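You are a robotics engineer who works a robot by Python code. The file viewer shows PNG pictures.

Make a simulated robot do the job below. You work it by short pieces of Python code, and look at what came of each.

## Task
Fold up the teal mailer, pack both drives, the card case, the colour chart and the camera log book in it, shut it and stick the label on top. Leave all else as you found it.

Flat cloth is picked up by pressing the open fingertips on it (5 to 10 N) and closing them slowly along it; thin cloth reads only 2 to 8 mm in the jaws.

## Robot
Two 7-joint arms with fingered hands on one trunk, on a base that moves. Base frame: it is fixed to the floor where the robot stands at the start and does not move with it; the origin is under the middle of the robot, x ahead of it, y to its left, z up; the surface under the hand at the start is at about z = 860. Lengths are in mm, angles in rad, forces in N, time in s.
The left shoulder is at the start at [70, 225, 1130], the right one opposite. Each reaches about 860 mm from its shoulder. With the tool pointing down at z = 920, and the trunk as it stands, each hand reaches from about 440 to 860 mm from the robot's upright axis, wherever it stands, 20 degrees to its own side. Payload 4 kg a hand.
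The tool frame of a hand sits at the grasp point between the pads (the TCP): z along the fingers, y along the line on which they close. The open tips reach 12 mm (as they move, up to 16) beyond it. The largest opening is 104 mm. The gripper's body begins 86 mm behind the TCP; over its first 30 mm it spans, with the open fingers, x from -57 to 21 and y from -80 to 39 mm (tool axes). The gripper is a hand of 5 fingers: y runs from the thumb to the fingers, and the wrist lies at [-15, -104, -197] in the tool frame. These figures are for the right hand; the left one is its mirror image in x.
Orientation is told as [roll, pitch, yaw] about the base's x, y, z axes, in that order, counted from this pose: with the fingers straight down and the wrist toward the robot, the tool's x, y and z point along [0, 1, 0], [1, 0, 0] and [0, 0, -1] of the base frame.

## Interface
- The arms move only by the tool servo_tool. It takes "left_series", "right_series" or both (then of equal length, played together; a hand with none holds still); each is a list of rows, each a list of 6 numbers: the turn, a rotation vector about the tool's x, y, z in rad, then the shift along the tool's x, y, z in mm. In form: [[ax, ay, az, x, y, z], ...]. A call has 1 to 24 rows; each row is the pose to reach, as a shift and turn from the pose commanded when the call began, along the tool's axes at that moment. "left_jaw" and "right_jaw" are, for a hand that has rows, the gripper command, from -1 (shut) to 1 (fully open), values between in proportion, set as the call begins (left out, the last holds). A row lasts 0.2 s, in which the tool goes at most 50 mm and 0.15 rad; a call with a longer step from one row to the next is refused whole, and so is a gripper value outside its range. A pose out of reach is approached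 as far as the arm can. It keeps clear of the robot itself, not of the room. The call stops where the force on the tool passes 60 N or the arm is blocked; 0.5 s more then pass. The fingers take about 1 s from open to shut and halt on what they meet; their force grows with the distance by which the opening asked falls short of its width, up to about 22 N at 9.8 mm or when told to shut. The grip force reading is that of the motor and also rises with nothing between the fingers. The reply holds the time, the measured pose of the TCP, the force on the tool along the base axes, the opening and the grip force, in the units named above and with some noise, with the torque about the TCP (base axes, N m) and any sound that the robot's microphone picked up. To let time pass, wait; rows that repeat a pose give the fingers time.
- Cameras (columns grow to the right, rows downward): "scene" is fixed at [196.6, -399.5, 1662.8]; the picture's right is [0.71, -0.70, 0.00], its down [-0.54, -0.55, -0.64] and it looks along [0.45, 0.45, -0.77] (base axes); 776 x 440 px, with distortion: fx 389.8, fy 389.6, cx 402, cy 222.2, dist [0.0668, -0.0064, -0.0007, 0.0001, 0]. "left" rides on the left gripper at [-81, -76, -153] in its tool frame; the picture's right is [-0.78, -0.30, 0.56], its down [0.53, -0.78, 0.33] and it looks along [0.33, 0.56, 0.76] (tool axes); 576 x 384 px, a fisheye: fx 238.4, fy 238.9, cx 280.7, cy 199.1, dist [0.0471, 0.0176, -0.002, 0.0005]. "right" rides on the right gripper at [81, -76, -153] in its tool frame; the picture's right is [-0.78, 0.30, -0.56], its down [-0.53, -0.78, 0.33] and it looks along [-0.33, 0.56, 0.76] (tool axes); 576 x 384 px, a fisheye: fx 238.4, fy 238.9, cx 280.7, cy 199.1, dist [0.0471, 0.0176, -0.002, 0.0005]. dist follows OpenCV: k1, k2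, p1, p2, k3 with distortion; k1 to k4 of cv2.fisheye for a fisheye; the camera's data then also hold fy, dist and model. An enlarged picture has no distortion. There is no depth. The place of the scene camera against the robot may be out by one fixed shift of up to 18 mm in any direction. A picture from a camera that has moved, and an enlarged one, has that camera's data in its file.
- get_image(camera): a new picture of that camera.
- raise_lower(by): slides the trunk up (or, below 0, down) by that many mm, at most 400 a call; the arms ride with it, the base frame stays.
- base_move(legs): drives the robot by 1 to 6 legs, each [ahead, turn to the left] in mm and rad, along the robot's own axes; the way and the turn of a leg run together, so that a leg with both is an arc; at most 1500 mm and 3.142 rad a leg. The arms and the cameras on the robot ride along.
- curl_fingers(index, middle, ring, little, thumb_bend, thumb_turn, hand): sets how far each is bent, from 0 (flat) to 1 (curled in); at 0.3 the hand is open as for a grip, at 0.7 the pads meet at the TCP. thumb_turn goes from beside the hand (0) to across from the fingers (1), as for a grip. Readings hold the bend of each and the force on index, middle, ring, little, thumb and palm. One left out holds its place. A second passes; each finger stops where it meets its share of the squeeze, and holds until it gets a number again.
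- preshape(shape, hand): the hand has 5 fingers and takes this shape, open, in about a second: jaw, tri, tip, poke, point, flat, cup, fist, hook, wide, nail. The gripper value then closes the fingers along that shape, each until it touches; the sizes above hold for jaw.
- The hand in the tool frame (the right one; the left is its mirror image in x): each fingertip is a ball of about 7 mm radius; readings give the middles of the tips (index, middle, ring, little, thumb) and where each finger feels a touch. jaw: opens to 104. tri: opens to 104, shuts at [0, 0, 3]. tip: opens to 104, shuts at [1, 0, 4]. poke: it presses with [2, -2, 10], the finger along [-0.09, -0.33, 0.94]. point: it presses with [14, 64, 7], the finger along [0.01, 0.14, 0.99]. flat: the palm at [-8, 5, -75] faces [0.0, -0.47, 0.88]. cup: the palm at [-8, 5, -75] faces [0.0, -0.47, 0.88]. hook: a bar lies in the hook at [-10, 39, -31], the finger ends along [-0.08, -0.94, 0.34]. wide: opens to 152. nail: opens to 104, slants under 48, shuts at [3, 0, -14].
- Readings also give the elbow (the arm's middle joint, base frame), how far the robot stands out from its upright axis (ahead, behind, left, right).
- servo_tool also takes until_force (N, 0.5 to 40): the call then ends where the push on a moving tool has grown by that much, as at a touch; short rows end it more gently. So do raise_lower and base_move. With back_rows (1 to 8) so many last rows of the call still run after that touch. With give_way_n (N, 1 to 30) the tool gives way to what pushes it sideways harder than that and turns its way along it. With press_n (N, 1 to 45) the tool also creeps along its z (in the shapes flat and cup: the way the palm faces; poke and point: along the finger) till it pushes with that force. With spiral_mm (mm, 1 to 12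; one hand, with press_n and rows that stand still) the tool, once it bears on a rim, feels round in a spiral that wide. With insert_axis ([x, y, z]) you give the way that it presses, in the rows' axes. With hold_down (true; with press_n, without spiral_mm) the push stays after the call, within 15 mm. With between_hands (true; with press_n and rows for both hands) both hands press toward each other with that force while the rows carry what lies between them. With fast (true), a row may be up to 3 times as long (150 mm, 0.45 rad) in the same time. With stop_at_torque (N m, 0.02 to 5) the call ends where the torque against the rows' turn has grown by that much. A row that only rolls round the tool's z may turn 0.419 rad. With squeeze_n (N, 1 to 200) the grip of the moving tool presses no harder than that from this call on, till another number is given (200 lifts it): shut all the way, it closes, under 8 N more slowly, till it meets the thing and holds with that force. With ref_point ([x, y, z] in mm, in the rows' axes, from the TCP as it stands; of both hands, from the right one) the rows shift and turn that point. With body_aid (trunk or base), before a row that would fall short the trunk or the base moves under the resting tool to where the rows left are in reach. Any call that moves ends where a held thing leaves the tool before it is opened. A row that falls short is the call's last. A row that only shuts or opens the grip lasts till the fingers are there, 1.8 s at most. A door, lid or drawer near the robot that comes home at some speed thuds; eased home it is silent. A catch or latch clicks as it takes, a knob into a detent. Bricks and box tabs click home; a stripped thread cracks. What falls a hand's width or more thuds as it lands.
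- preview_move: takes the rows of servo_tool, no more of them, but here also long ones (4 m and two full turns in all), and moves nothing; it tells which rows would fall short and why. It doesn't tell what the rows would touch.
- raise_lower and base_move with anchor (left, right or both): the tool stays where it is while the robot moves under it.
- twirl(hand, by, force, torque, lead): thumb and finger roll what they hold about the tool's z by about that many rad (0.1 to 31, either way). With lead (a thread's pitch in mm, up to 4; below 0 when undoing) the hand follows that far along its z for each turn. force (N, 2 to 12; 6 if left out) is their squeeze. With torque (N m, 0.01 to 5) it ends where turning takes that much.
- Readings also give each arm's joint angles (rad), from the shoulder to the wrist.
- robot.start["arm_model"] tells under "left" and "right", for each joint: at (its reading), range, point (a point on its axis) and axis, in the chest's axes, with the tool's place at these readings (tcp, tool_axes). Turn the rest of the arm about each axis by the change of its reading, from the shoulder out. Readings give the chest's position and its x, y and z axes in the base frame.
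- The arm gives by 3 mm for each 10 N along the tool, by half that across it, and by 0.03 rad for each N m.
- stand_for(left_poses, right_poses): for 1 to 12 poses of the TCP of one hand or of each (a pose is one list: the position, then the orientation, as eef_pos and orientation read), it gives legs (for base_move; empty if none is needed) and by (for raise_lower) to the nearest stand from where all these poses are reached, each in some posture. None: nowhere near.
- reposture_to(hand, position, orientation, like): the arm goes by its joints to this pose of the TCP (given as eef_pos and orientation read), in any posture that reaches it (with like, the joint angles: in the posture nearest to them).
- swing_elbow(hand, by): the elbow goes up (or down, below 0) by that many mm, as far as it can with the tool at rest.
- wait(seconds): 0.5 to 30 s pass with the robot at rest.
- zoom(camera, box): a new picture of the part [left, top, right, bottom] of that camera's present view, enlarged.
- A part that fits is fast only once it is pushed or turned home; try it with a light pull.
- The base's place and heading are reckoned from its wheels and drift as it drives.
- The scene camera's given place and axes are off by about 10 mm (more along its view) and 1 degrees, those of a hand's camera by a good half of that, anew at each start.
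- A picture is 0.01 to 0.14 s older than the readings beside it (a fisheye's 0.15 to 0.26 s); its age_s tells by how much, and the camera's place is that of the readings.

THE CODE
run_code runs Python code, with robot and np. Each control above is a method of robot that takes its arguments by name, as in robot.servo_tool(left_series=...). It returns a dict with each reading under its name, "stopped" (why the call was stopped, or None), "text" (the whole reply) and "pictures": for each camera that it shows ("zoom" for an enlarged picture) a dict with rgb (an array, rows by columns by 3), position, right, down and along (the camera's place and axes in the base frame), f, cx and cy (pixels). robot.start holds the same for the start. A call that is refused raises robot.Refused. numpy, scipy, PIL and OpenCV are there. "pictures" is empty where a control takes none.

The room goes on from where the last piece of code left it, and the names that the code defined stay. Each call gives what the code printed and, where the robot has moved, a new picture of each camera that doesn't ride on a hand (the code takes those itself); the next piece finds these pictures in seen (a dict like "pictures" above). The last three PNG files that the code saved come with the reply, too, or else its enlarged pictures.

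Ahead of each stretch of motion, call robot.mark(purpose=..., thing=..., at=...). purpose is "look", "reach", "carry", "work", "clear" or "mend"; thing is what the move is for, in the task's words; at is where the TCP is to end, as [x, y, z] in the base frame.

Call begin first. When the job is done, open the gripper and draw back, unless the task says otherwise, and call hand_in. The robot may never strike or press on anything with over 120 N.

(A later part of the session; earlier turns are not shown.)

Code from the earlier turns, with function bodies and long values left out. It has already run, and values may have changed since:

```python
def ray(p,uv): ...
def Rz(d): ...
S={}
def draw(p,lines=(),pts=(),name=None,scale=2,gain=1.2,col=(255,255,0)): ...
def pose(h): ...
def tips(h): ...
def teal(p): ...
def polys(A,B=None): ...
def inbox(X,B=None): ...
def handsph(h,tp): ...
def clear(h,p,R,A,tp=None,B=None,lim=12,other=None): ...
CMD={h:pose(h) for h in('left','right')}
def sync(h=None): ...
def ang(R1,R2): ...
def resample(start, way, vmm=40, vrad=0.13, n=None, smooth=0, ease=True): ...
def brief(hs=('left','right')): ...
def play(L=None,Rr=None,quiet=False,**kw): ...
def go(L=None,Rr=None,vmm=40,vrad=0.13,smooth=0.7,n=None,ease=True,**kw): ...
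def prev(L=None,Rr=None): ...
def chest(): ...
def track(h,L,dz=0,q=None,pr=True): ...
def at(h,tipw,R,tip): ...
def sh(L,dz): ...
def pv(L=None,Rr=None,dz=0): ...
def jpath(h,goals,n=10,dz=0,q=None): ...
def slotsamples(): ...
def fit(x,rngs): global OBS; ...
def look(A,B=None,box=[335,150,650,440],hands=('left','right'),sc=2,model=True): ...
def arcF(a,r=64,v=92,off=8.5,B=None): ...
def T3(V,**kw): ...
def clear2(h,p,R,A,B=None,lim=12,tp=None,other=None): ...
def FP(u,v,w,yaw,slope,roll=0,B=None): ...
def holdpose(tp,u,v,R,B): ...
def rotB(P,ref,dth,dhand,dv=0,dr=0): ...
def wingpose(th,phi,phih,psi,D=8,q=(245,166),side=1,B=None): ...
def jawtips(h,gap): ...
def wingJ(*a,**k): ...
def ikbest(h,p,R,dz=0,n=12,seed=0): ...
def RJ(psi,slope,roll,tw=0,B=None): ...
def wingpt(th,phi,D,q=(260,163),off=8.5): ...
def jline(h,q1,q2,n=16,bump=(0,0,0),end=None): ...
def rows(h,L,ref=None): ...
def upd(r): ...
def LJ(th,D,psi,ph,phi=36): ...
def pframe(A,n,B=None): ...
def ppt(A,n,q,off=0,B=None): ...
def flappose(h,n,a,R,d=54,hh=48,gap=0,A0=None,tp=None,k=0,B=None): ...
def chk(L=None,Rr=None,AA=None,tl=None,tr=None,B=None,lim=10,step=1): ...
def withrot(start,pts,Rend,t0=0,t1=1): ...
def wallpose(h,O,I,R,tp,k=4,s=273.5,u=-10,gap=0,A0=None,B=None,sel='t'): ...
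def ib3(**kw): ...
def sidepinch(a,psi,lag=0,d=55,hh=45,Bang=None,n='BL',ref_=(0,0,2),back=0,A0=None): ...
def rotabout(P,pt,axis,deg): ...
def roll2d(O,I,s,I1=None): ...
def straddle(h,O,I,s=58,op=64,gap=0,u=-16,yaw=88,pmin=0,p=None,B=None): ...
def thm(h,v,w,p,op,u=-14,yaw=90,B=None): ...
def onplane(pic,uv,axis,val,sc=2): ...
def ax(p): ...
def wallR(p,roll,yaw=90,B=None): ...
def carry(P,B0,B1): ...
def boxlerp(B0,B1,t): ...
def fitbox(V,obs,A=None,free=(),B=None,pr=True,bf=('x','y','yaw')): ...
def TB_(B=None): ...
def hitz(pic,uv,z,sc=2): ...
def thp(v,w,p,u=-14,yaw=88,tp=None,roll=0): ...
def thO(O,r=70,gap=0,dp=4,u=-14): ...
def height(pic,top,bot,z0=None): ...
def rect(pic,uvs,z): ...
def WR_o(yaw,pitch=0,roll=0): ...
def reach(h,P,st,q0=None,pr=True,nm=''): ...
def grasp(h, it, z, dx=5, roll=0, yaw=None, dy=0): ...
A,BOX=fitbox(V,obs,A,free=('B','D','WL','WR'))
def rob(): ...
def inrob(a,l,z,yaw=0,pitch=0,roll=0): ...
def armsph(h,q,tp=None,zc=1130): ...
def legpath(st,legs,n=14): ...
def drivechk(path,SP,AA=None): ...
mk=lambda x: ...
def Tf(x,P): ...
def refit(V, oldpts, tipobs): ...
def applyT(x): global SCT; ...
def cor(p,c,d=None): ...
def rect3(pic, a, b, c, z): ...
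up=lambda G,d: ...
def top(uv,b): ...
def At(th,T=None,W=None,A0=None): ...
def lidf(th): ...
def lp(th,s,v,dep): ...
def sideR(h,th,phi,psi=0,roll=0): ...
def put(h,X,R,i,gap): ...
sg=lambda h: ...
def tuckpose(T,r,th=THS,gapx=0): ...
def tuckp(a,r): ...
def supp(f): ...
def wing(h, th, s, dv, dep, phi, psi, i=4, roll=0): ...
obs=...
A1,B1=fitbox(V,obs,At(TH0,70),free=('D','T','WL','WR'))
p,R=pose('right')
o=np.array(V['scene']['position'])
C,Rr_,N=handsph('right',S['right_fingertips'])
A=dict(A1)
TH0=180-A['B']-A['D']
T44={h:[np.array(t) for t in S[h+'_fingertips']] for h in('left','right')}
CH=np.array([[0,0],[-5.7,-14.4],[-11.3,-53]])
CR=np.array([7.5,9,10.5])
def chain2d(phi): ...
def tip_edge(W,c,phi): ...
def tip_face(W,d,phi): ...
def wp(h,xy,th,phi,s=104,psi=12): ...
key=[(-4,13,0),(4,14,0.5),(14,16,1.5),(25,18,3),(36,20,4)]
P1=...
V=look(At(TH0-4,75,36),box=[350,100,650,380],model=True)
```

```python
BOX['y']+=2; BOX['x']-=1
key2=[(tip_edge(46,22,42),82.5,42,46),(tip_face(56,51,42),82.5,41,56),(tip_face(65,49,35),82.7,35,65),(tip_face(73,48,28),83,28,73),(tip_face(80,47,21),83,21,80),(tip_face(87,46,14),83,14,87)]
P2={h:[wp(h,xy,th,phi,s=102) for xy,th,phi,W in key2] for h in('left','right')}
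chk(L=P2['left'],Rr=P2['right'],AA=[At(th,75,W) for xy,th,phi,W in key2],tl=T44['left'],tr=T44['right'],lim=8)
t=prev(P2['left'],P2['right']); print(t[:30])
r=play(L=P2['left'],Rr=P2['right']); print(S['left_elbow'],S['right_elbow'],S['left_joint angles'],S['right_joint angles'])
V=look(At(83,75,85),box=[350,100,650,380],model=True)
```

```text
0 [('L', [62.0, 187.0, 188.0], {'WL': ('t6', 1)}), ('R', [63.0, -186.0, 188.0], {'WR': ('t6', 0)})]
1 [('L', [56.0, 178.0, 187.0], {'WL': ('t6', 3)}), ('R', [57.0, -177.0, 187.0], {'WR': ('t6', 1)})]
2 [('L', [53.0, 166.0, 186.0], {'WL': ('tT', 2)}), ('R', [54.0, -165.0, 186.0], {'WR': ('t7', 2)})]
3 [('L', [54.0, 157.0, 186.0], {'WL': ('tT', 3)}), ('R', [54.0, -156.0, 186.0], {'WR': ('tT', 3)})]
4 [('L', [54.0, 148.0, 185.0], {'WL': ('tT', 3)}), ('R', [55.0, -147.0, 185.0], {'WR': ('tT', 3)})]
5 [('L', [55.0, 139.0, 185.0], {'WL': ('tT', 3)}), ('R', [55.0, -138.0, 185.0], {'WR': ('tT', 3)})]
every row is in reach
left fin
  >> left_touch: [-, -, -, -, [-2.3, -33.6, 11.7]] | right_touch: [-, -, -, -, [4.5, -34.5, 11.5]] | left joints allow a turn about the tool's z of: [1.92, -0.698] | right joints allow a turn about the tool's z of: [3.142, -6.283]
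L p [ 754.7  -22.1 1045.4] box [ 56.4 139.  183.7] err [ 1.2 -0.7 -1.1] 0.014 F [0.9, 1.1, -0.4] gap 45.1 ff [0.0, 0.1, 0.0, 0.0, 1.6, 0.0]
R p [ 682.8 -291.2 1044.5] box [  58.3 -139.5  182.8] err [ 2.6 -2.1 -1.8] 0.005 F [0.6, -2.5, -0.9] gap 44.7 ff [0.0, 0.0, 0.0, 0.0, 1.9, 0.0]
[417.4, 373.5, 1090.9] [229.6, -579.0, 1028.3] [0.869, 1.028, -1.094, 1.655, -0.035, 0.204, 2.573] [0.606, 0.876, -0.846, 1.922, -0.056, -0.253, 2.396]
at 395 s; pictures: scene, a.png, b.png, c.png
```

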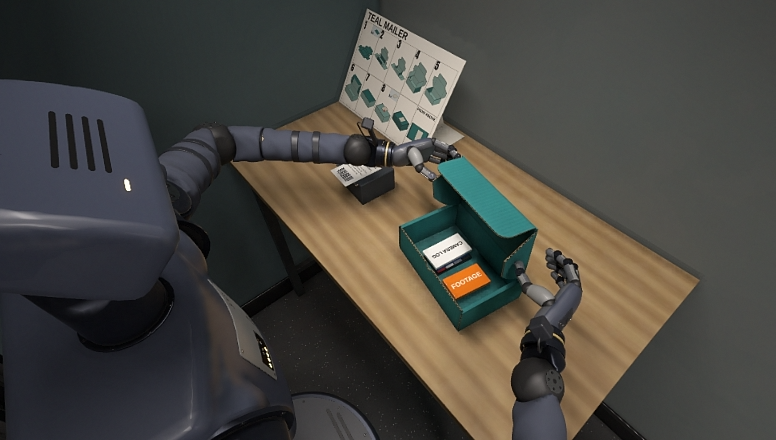

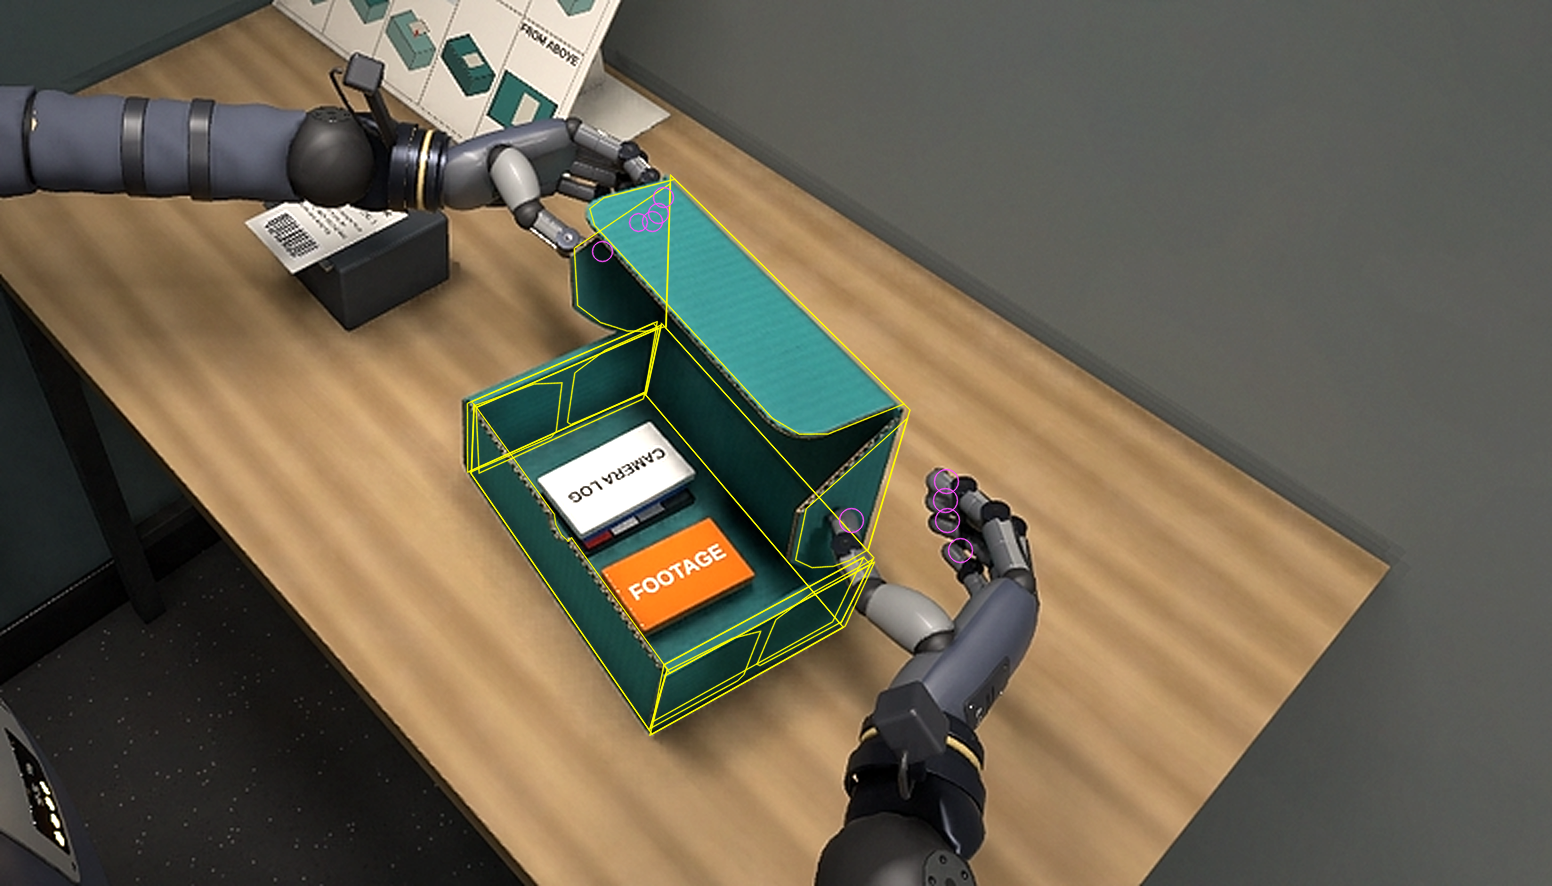

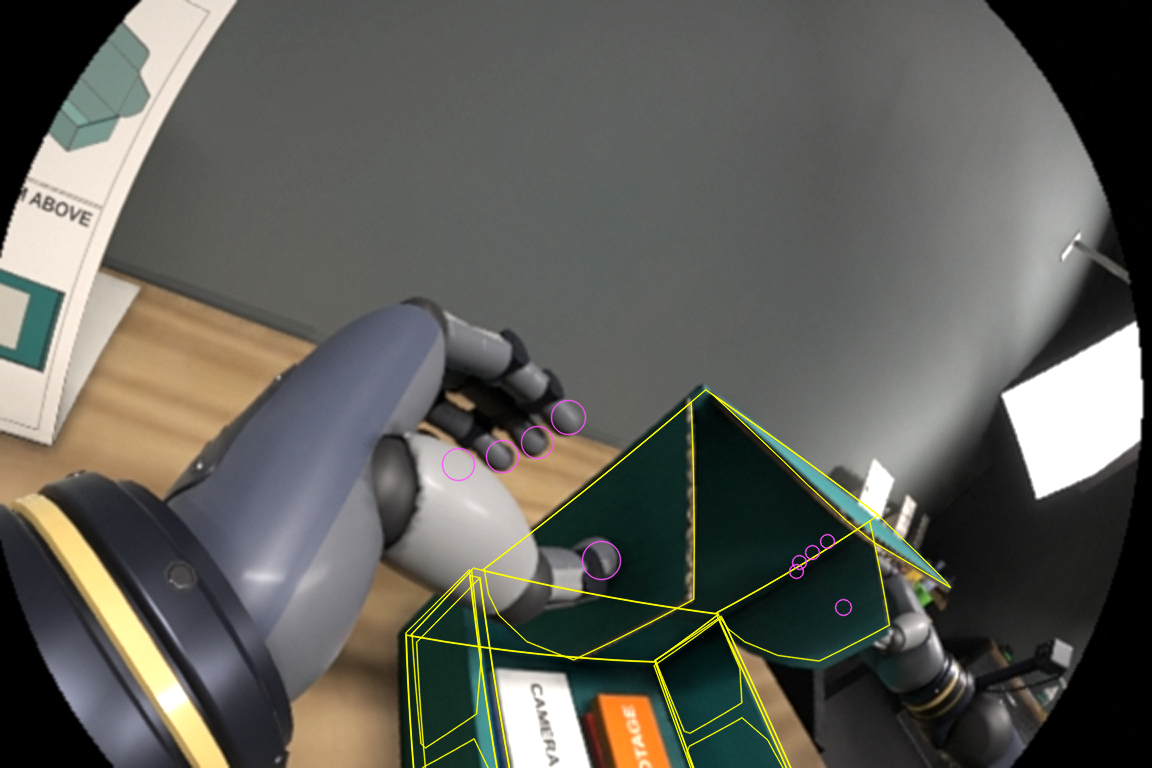

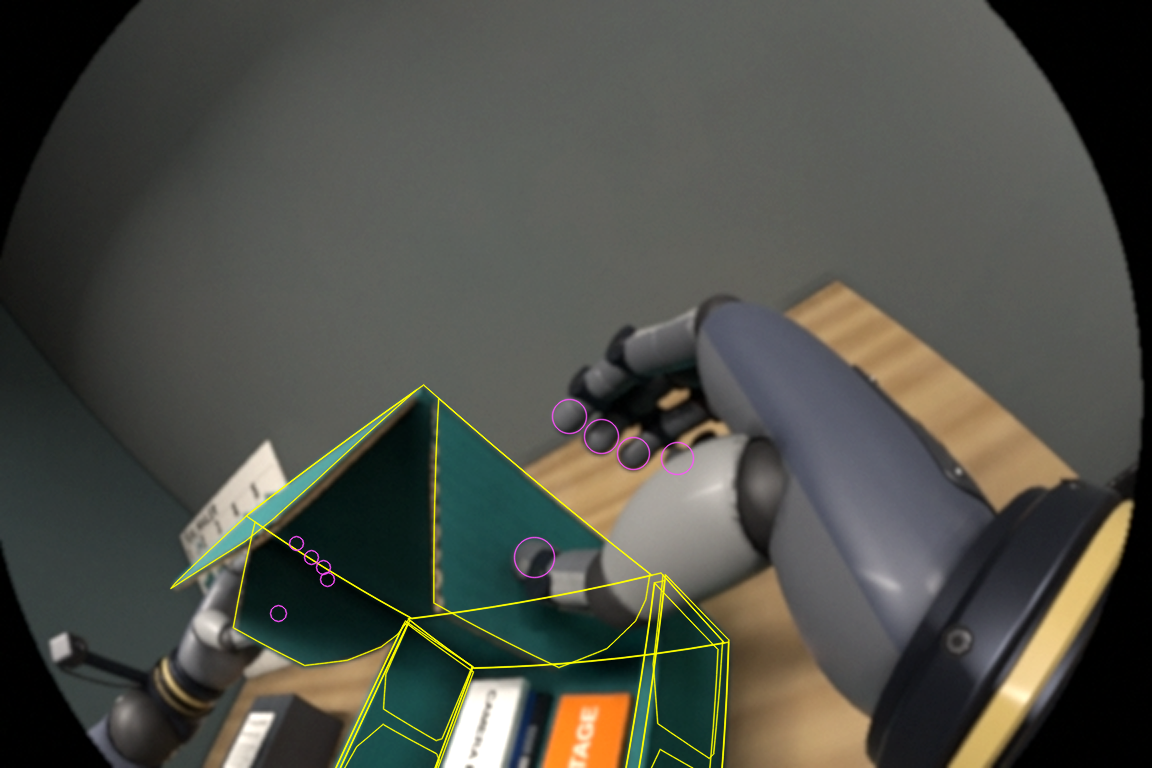

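```python
def lidp(h,th,phi,psi,s,dv):
    P=wing(h,th,s,dv,-8.5,phi,psi,i=0); H,es,v_,n=lidf(th)
    tp=np.array(T44[h])[:3]@P[1].T+P[0]; d=((tp-H)@n).max()+8.5
    return (P[0]-n*max(d,0),P[1])
keyA=[(tip_face(95,46,6),83,6,95),(tip_face(103,45,-1),83,-1,103),(tip_face(110,45,-8),82.5,-8,110),(tip_face(116,46,-14),81.5,-14,116)]
keyB=[(76,-17,13,105,-30),(71,-20,14,103,-32),(66,-23,16,100,-34),(61,-26,18,98,-36),(56,-30,20,97,-37),(51,-34,22,97,-37),(46,-39,24,97,-37),(41,-44,26,97,-36),(36,-49,29,97,-35),(31,-54,31,97,-34),(27,-58,33,97,-33),(25,-60,34,97,-33)]
P3={h:[wp(h,xy,th,phi,s=102) for xy,th,phi,W in keyA]+[lidp(h,*k_) for k_ in keyB] for h in('left','right')}
ths=[k_[1] for k_ in keyA]+[k_[0] for k_ in keyB]; AA=[]
for th,P in zip(ths,P3['right']):
    H,es,v_,n=lidf(th); X=P[0]+P[1]@T44['right'][4]-H; dv=-X@v_-117; dep=X@n
    W=max(90,np.degrees(np.arctan2(dep,dv)+np.arcsin(min(1,10.5/np.hypot(dep,dv))))); AA.append(At(th,75,W)); print(th,'thumb s %.0f dv %.0f dep %.0f W %.0f'%(X@es,dv,dep,W),end=' | ')
print(); chk(L=P3['left'],Rr=P3['right'],AA=AA,tl=T44['left'],tr=T44['right'],lim=7)
print([round(ang(a[1],b[1]),2) for a,b in zip([CMD['right']]+P3['right'],P3['right'])])
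print(prev(P3['left'],P3['right'])); q=track('left',P3['left'][::2]); q=track('right',P3['right'][::2])
```

```text
83 thumb s 102 dv 5 dep 47 W 97 | 83 thumb s 102 dv -1 dep 46 W 105 | 82.5 thumb s 102 dv -7 dep 45 W 112 | 81.5 thumb s 102 dv -12 dep 45 W 118 | 76 thumb s 104 dv -11 dep 47 W 116 | 71 thumb s 103 dv -11 dep 46 W 116 | 66 thumb s 101 dv -10 dep 45 W 115 | 61 thumb s 101 dv -9 dep 44 W 115 | 56 thumb s 102 dv -7 dep 42 W 114 | 51 thumb s 104 dv -4 dep 40 W 111 | 46 thumb s 107 dv -1 dep 37 W 108 | 41 thumb s 110 dv 3 dep 33 W 102 | 36 thumb s 114 dv 7 dep 29 W 97 | 31 thumb s 117 dv 10 dep 25 W 91 | 27 thumb s 120 dv 12 dep 22 W 90 | 25 thumb s 121 dv 12 dep 20 W 90 | 
0 [('L', [55.0, 129.0, 184.0], {'WL': ('tT', 4)}), ('R', [55.0, -128.0, 184.0], {'WR': ('tT', 4)})]
1 [('L', [57.0, 119.0, 183.0], {'D': ('mT', 5), 'WL': ('tT', 4)}), ('R', [57.0, -118.0, 183.0], {'D': ('iT', 5), 'WR': ('tT', 4)})]
2 [('L', [57.0, 110.0, 183.0], {'D': ('mT', 4), 'WL': ('tT', 4)}), ('R', [57.0, -109.0, 182.0], {'D': ('iT', 5), 'WR': ('tT', 4)})]
3 [('L', [55.0, 102.0, 181.0], {'D': ('mT', 3), 'WL': ('tT', 4)}), ('R', [55.0, -101.0, 181.0], {'D': ('iT', 3), 'WR': ('tT', 4)})]
4 [('L', [44.0, 100.0, 178.0], {'D': ('mT', 0), 'WL': ('tT', 3)}), ('R', [43.0, -100.0, 178.0], {'D': ('iT', 0), 'WR': ('tT', 4)})]
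5 [('L', [37.0, 100.0, 173.0], {'D': ('mT', 0), 'WL': ('tT', 3)}), ('R', [36.0, -99.0, 173.0], {'D': ('iT', 1), 'WR': ('tT', 4)})]
6 [('L', [30.0, 99.0, 166.0], {'D': ('mT', 0), 'WL': ('tT', 3)}), ('R', [30.0, -99.0, 167.0], {'D': ('iT', 1), 'WR': ('tT', 4)})]
7 [('L', [25.0, 98.0, 161.0], {'D': ('mT', 0), 'WL': ('tT', 4)}), ('R', [24.0, -98.0, 161.0], {'D': ('iT', 0), 'WR': ('tT', 4)})]
8 [('L', [19.0, 99.0, 156.0], {'D': ('mT', 1), 'WL': ('tT', 4)}), ('R', [18.0, -98.0, 156.0], {'D': ('iT', 1), 'WR': ('tT', 4)})]
9 [('L', [13.0, 100.0, 152.0], {'D': ('mT', 0), 'WL': ('tT', 4)}), ('R', [12.0, -100.0, 152.0], {'D': ('iT', 1), 'WR': ('tT', 4)})]
10 [('L', [8.0, 102.0, 147.0], {'D': ('mT', 0), 'WL': ('tT', 4)}), ('R', [7.0, -101.0, 148.0], {'D': ('iT', 0), 'WR': ('tT', 4)})]
11 [('L', [2.0, 105.0, 143.0], {'D': ('mT', 0), 'WL': ('tT', 4)}), ('R', [2.0, -104.0, 143.0], {'D': ('iT', 1), 'WR': ('tT', 4)})]
12 [('L', [-3.0, 107.0, 138.0], {'D': ('mT', 0), 'WL': ('tT', 4)}), ('R', [-3.0, -106.0, 138.0], {'D': ('iT', 1), 'WR': ('tT', 4)})]
13 [('L', [-8.0, 109.0, 133.0], {'D': ('mT', 0), 'WL': ('tT', 5)}), ('R', [-8.0, -108.0, 133.0], {'D': ('iT', 1), 'WR': ('tT', 4)})]
14 [('L', [-11.0, 110.0, 129.0], {'D': ('mT', 0), 'WL': ('tT', 6)}), ('R', [-12.0, -109.0, 129.0], {'D': ('iT', 1), 'WR': ('tT', 6)})]
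15 [('L', [-13.0, 110.0, 126.0], {'D': ('mT', 0), 'WL': ('tT', 7)}), ('R', [-13.0, -109.0, 126.0], {'D': ('iT', 1), 'WR': ('tT', 6)})]
[np.float64(0.14), np.float64(0.12), np.float64(0.12), np.float64(0.1), np.float64(0.1), np.float64(0.09), np.float64(0.1), np.float64(0.09), np.float64(0.1), np.float64(0.1), np.float64(0.1), np.float64(0.1), np.float64(0.1), np.float64(0.09), np.float64(0.08), np.float64(0.04)]
every row is in reach
left fingertips at the last pose, as now bent (base frame): [[687.0, -60.0, 992.0], [702.0, -54.0, 986.0], [718.0, -47.0, 984.0], [735.0, -39.0, 991.0], [668.0, -5.0, 976.0]]
right fingertips at the last pose, as now bent (base frame): [[643.0, -223.0, 993.0], [653.0, -236.0, 988.0], [663.0, -249.0, 984.0], [673.0, -264.0, 991.0], [598.0, -258.0, 977.0]]
  q [ 1.32  1.02 -1.67  1.56  0.5   0.4   2.21] e 0 0.00 margin 0.79 elbow [ 252.  497. 1154.] wrist [ 510.  356. 1054.]
  q [ 1.45  0.89 -1.82  1.35  0.27  0.68  2.5 ] e 0 0.00 margin 0.50 elbow [ 290.  469. 1172.] wrist [ 559.  357. 1063.]
  q [ 1.41  0.84 -1.75  1.26  0.12  0.83  2.5 ] e 0 0.00 margin 0.50 elbow [ 300.  459. 1162.] wrist [ 575.  354. 1063.]
  q [ 1.36  0.85 -1.67  1.26 -0.01  0.88  2.41] e 0 0.00 margin 0.60 elbow [ 297.  460. 1153.] wrist [ 575.  354. 1063.]
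  q [ 1.35  0.87 -1.63  1.3  -0.15  0.88  2.34] e 0 0.00 margin 0.66 elbow [ 293.  463. 1153.] wrist [ 572.  351. 1074.]
  q [ 1.38  0.89 -1.62  1.36 -0.32  0.87  2.32] e 0 0.00 margin 0.68 elbow [ 289.  469. 1161.] wrist [ 567.  346. 1094.]
  q [ 1.44  0.93 -1.64  1.47 -0.53  0.81  2.37] e 0 0.00 margin 0.63 elbow [ 282.  477. 1175.] wrist [ 553.  335. 1117.]
  q [ 1.49  0.96 -1.68  1.57 -0.74  0.75  2.47] e 0 0.00 margin 0.53 elbow [ 276.  483. 1186.] wrist [ 535.  320. 1132.]
  q [ 0.63  0.85 -0.81  1.86  0.87 -0.19  1.49] e 0 0.00 margin 0.66 elbow [ 216. -463. 1027.] wrist [ 456. -267. 1054.]
  q [ 1.41  0.91 -1.79  1.67  0.8   0.26  1.95] e 0 0.00 margin 0.78 elbow [ 285. -473. 1165.] wrist [ 504. -276. 1063.]
  q [ 1.47  0.86 -1.87  1.6   0.53  0.4   2.14] e 0 0.00 margin 0.70 elbow [ 297. -463. 1176.] wrist [ 520. -277. 1064.]
  q [ 1.46  0.86 -1.85  1.6   0.37  0.42  2.1 ] e 0 0.00 margin 0.72 elbow [ 297. -464. 1173.] wrist [ 520. -277. 1064.]
  q [ 1.51  0.87 -1.88  1.63  0.23  0.41  2.09] e 0 0.00 margin 0.68 elbow [ 297. -464. 1184.] wrist [ 517. -273. 1074.]
  q [ 1.63  0.86 -1.99  1.68  0.08  0.38  2.12] e 0 0.00 margin 0.57 elbow [ 300. -463. 1209.] wrist [ 513. -268. 1094.]
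  q [ 1.83  0.81 -2.21  1.75  0.05  0.29  2.1 ] e 0 0.00 margin 0.36 elbow [ 305. -452. 1254.] wrist [ 501. -254. 1117.]
  q [ 2.01  0.71 -2.42  1.83  0.22  0.19  1.93] e 0 0.00 margin 0.15 elbow [ 311. -429. 1301.] wrist [ 486. -237. 1132.]
at 395 s; pictures: scene
```

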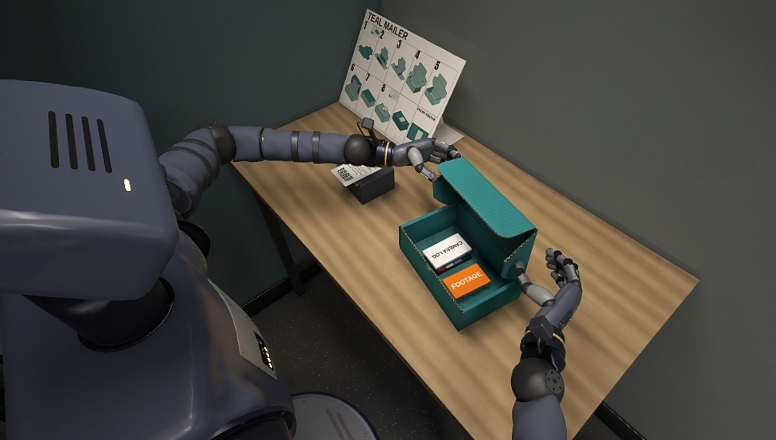

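```python
robot.mark(purpose='work',thing='mailer lid',at=P3['right'][-1][0].round().tolist())
r=play(L=P3['left'][:9],Rr=P3['right'][:9]); print(S['left_elbow'],S['right_elbow'],S['left_joint angles'],S['right_joint angles'])
V=look(At(56,75,112),box=[350,100,650,380],model=True)
```

```text
>> left_touch: [[-6.5, 24.0, 7.4], [11.0, 23.1, 6.2], [27.2, 19.7, 2.9], -, [-2.5, -23.9, 6.9]] | right_touch: [[6.4, 22.3, 7.1], -, [-26.9, 18.5, 4.0], -, [2.1, -25.5, 7.0]] | left joints allow a turn about the tool's z of: [1.047, -0.349] | right joints allow a turn about the tool's z of: [0.698, -1.92]
L p [ 708.7  -49.8 1017.8] box [ 19.4 100.1 156.1] err [0.7 1.  0.1] 0.003 F [2.7, 0.6, 2.4] gap 41.2 ff [2.1, 0.7, 0.6, 0.1, 1.6, 0.0]
R p [ 656.1 -242.5 1016.1] box [ 19.7 -99.6 154.4] err [ 1.  -1.6 -1.8] 0.004 F [-0.3, -1.6, 0.8] gap 43.5 ff [0.8, 0.0, 0.5, 0.0, 1.6, 0.0]
[476.5, 323.2, 1121.0] [313.3, -590.3, 1156.9] [1.194, 0.85, -1.361, 1.288, -0.379, 0.918, 2.477] [1.377, 0.881, -1.698, 1.62, -0.061, 0.41, 2.309]
at 397 s; pictures: scene, a.png, b.png, c.png
```

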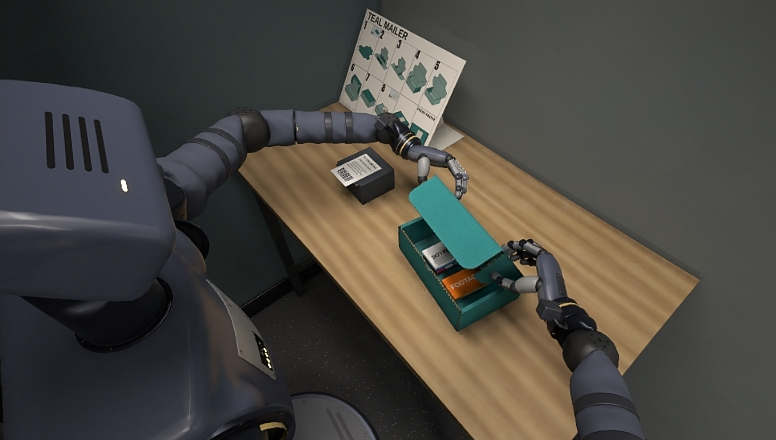

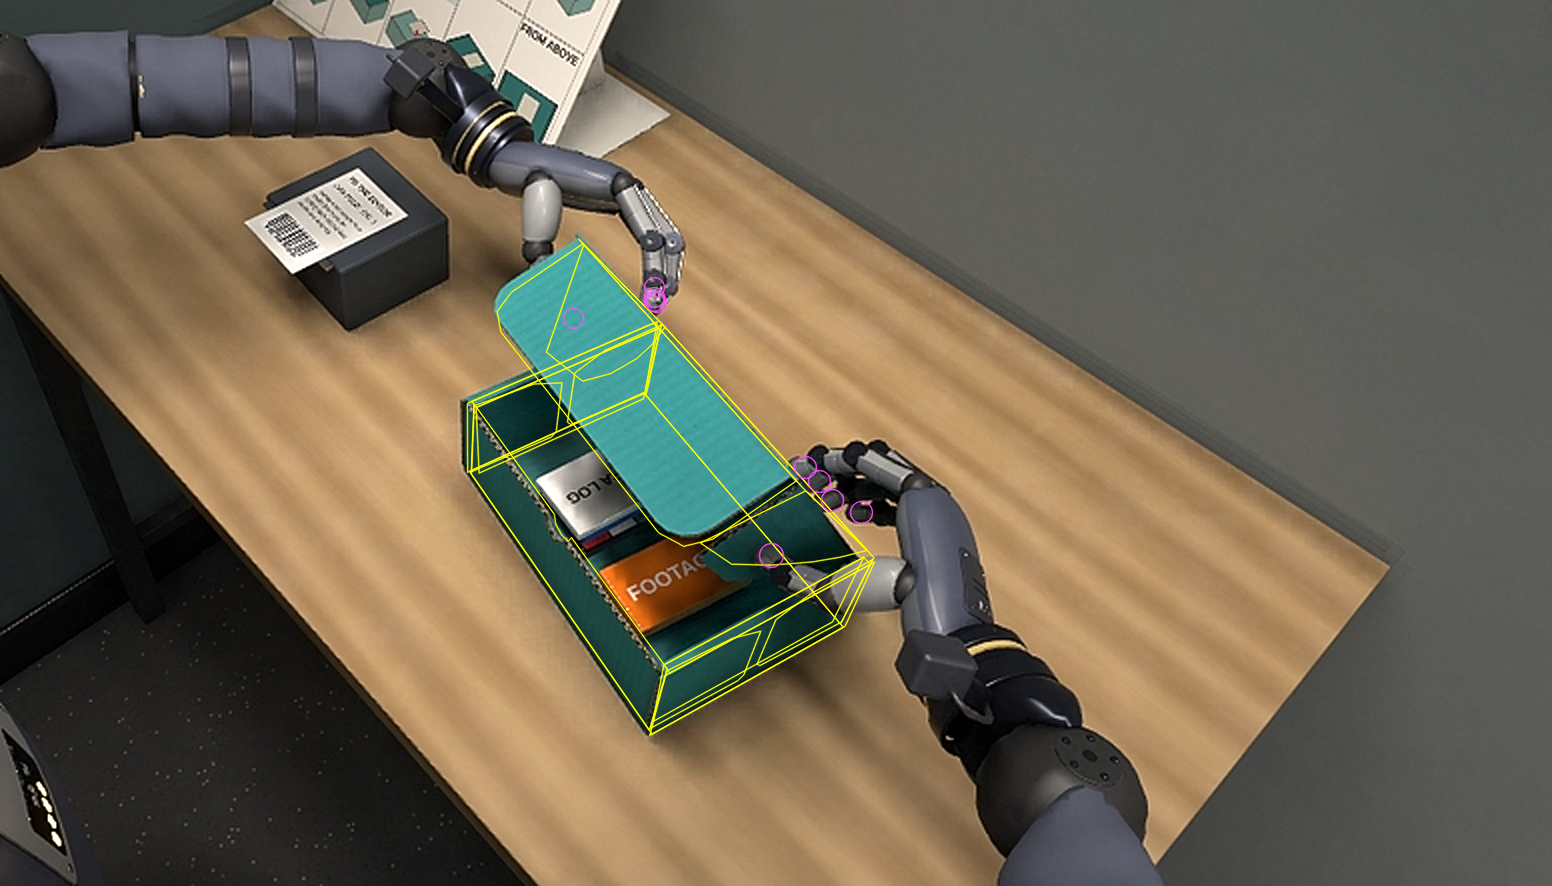

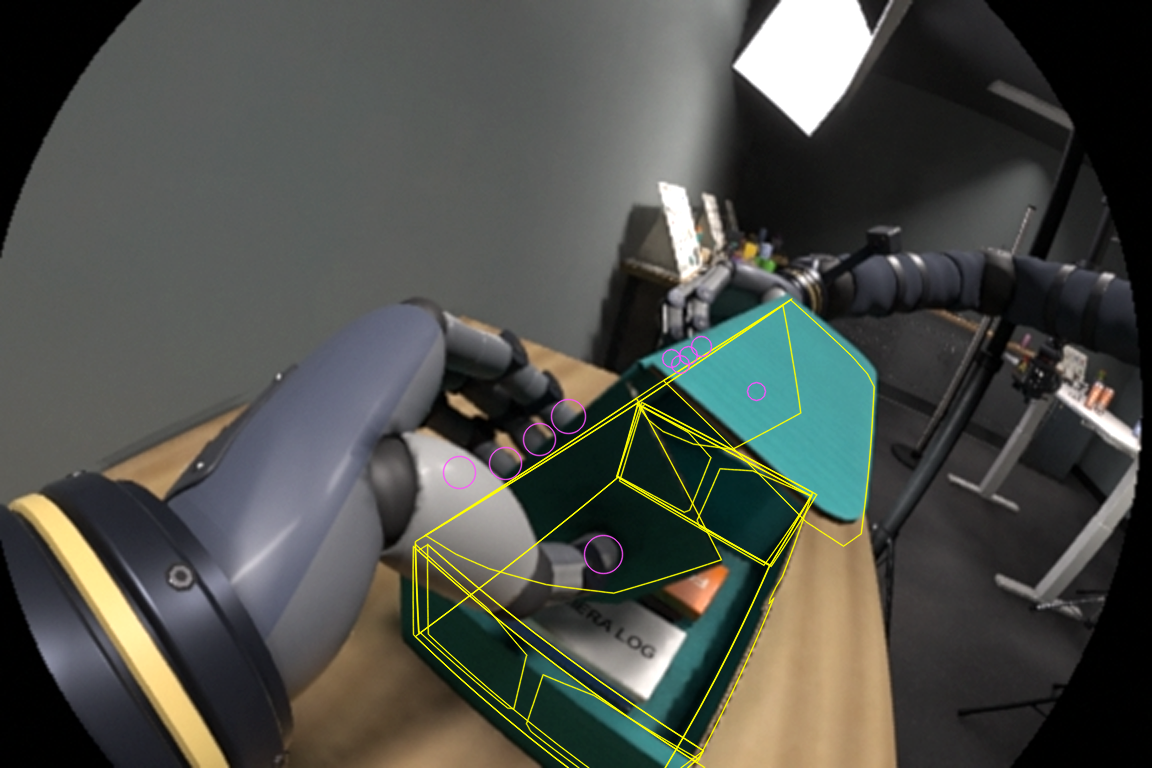

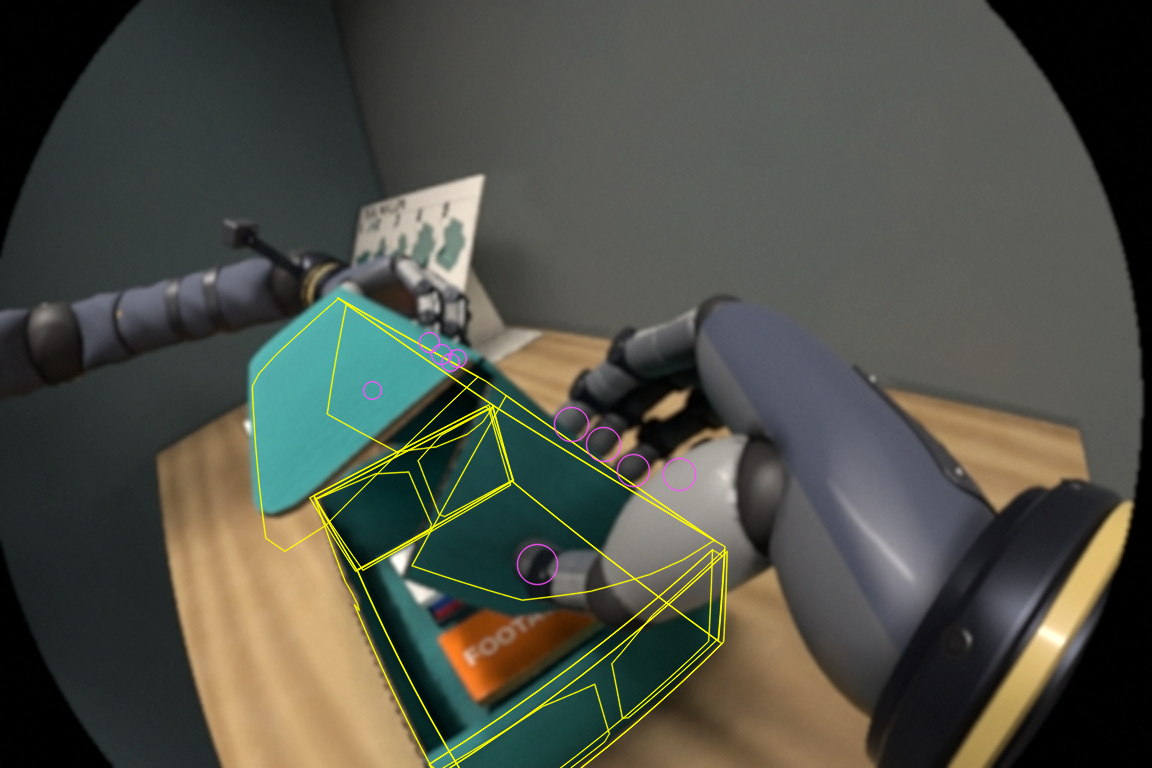

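```python
r=play(L=P3['left'][9:],Rr=P3['right'][9:]); print(S['left_elbow'],S['right_elbow'],S['left_joint angles'],S['right_joint angles'])
V=look(At(26,72,90),box=[350,100,650,380],model=True)
```

```text
>> left_touch: [[-7.2, 26.6, 9.8], [6.4, 29.2, 12.1], -, -, -] | right_touch: [-, [-7.4, 28.8, 12.1], -, -, -] | left joints allow a turn about the tool's z of: [5.76, -0.175] | right joints allow a turn about the tool's z of: [0.175, -5.934]
L p [680.4 -31.7 988.2] box [-12.7 110.1 126.5] err [ 0.3 -0.3  0.1] 0.008 F [1.9, -0.6, 1.7] gap 43.8 ff [1.0, 1.1, 0.1, 0.1, 0.0, 0.0]
R p [ 625.3 -244.3  987.3] box [  -9.5 -109.5  125.6] err [ 3.6 -1.2 -0.6] 0.005 F [-0.4, -0.7, 1.2] gap 44.6 ff [0.2, 1.5, 0.0, 0.1, 0.0, 0.1]
[469.1, 346.9, 1174.7] [336.5, -567.5, 1286.2] [1.424, 0.958, -1.569, 1.592, -0.873, 0.775, 2.555] [1.948, 0.75, -2.307, 1.834, -0.424, 0.169, 2.512]
at 399 s; pictures: scene, a.png, b.png, c.png
```

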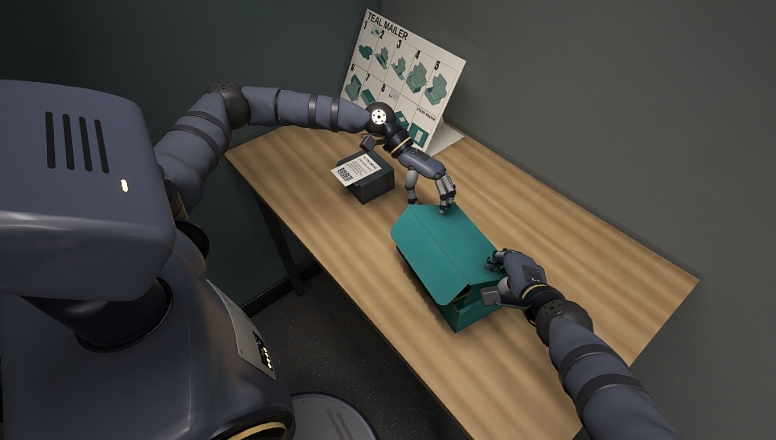

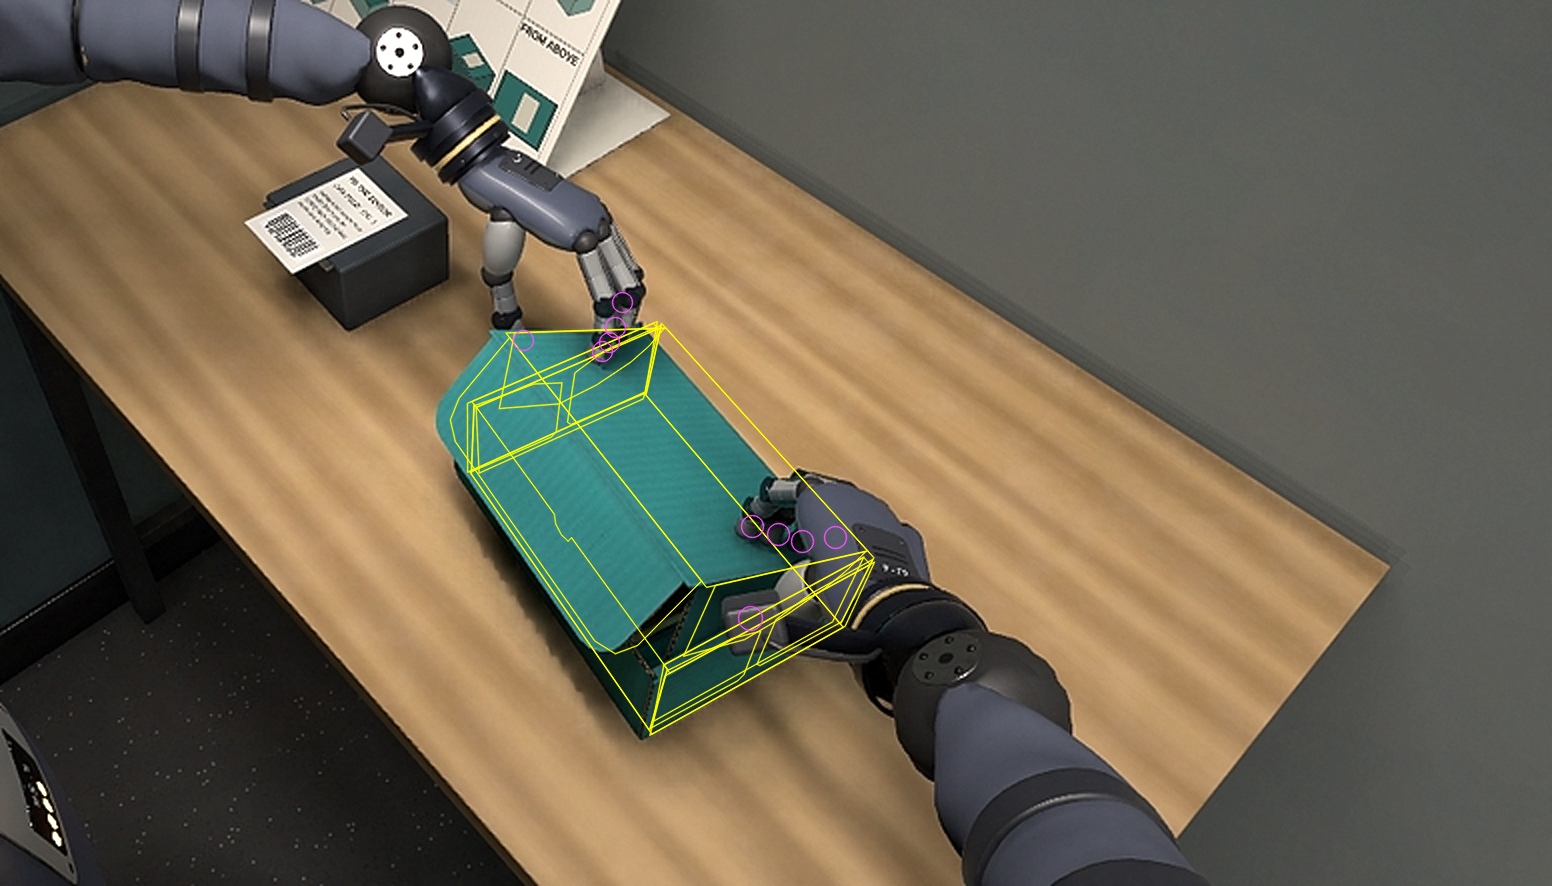

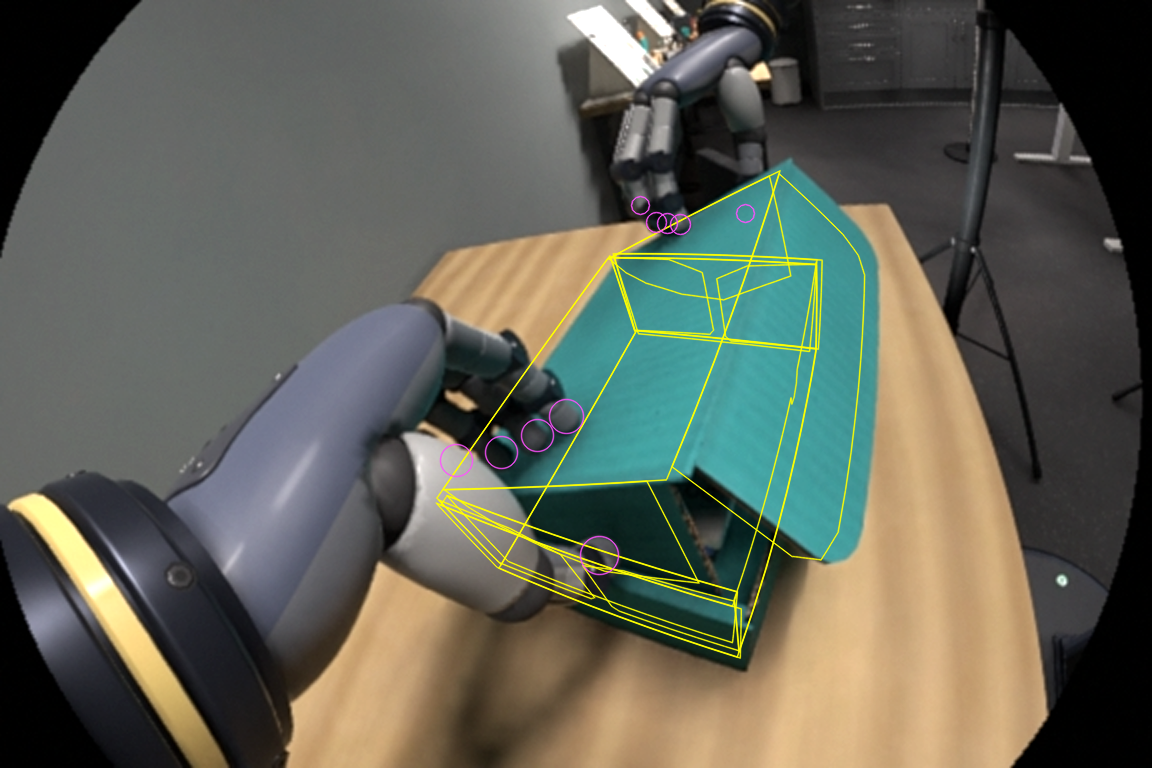

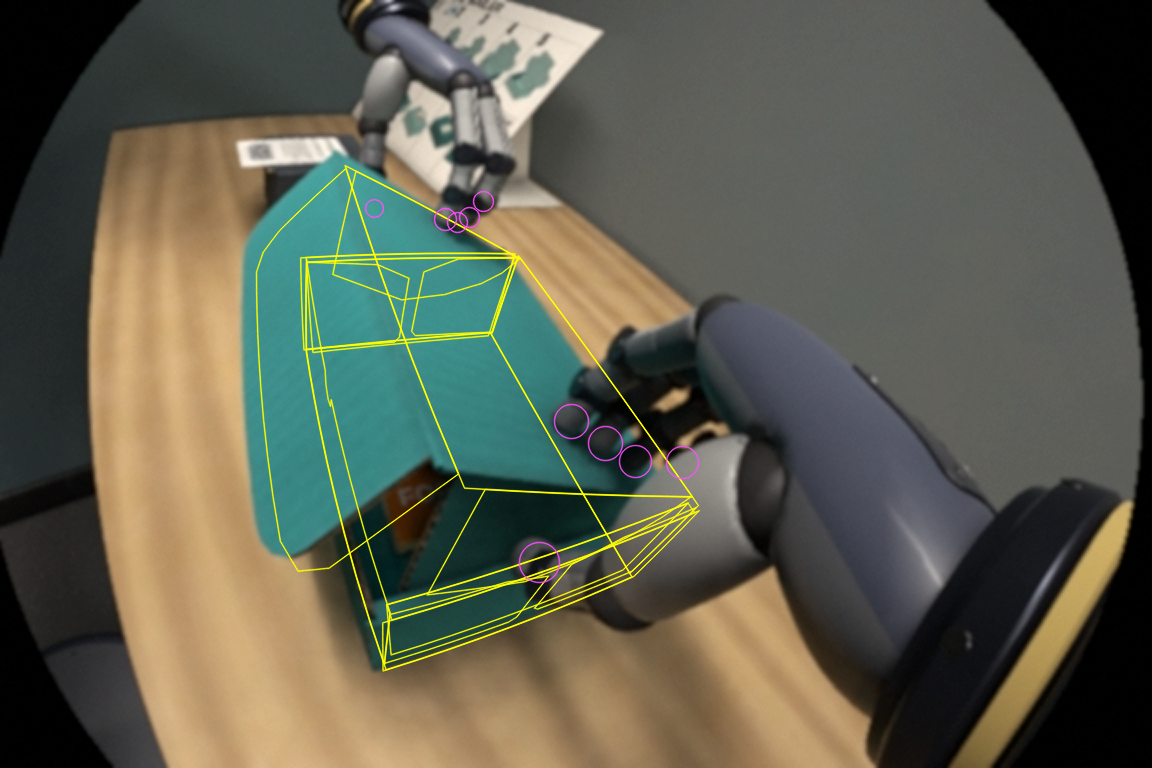

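```python
obs=[('scene',(643,738),'base',(-84.7,-127)),('scene',(696,587),'D',(330,-117)),('scene',(491,331),'D',(330,117)),('scene',(437,418),'T',(403.5,105.5)),('scene',(600,651),'T',(403.5,-105.5)),('scene',(455,466),'base',(-84.7,127)),
('left',(690,478),'D',(330,117)),('left',(789,160),'D',(330,-117)),('left',(838,563),'T',(403.5,105.5)),('left',(745,670),'base',(-84.7,127)),
('right',(437,470),'D',(330,-117)),('right',(334,153),'D',(330,117)),('right',(272,555),'T',(403.5,-105.5)),('right',(377,671),'base',(-84.7,-127))]
A1,B1=fitbox(V,obs,At(26,72,90),free=('D','T')); print(180-A1['B']-A1['D'])
for c,nm in(('scene','a.png'),('left','b.png'),('right','c.png')): draw(V[c],list(polys(A1,B1).values()),[],nm,2,gain=1.6)
for h in('left','right'):
    X0,M=ppt(A1,'D',(168,0),0,B1); print(h,((tips(h)-X0)@M).round(1).tolist())
```

```text
{'x': 657.0, 'y': -135.9, 'yaw': -15.1, 'z': 861.7, 'roll': 0.0} {'F': 91.5, 'B': 87.5, 'D': 65.1, 'WL': 90.0, 'BL': 90.0, 'BR': 90.0, 'FR': 90.0, 'OR': 90.0, 'IR': 180.0, 'WR': 90.0, 'FL': 90.0, 'OL': 90.0, 'IL': 180.0, 'T': 71.4} [2.9 1.9 3.  1.2 1.6 4.8 3.4 4.4 2.  3.6 2.2 2.9 2.1 4.6]
27.386089197231286
left [[89.0, 80.1, -8.6], [75.6, 88.9, -9.2], [62.7, 100.4, -13.7], [53.4, 113.9, -25.7], [112.3, 128.0, 20.9]]
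right [[87.2, -87.1, -8.2], [73.4, -97.9, -9.8], [60.5, -107.5, -11.5], [51.7, -118.7, -25.9], [109.8, -133.1, 20.9]]
at 399 s; pictures: a.png, b.png, c.png
```

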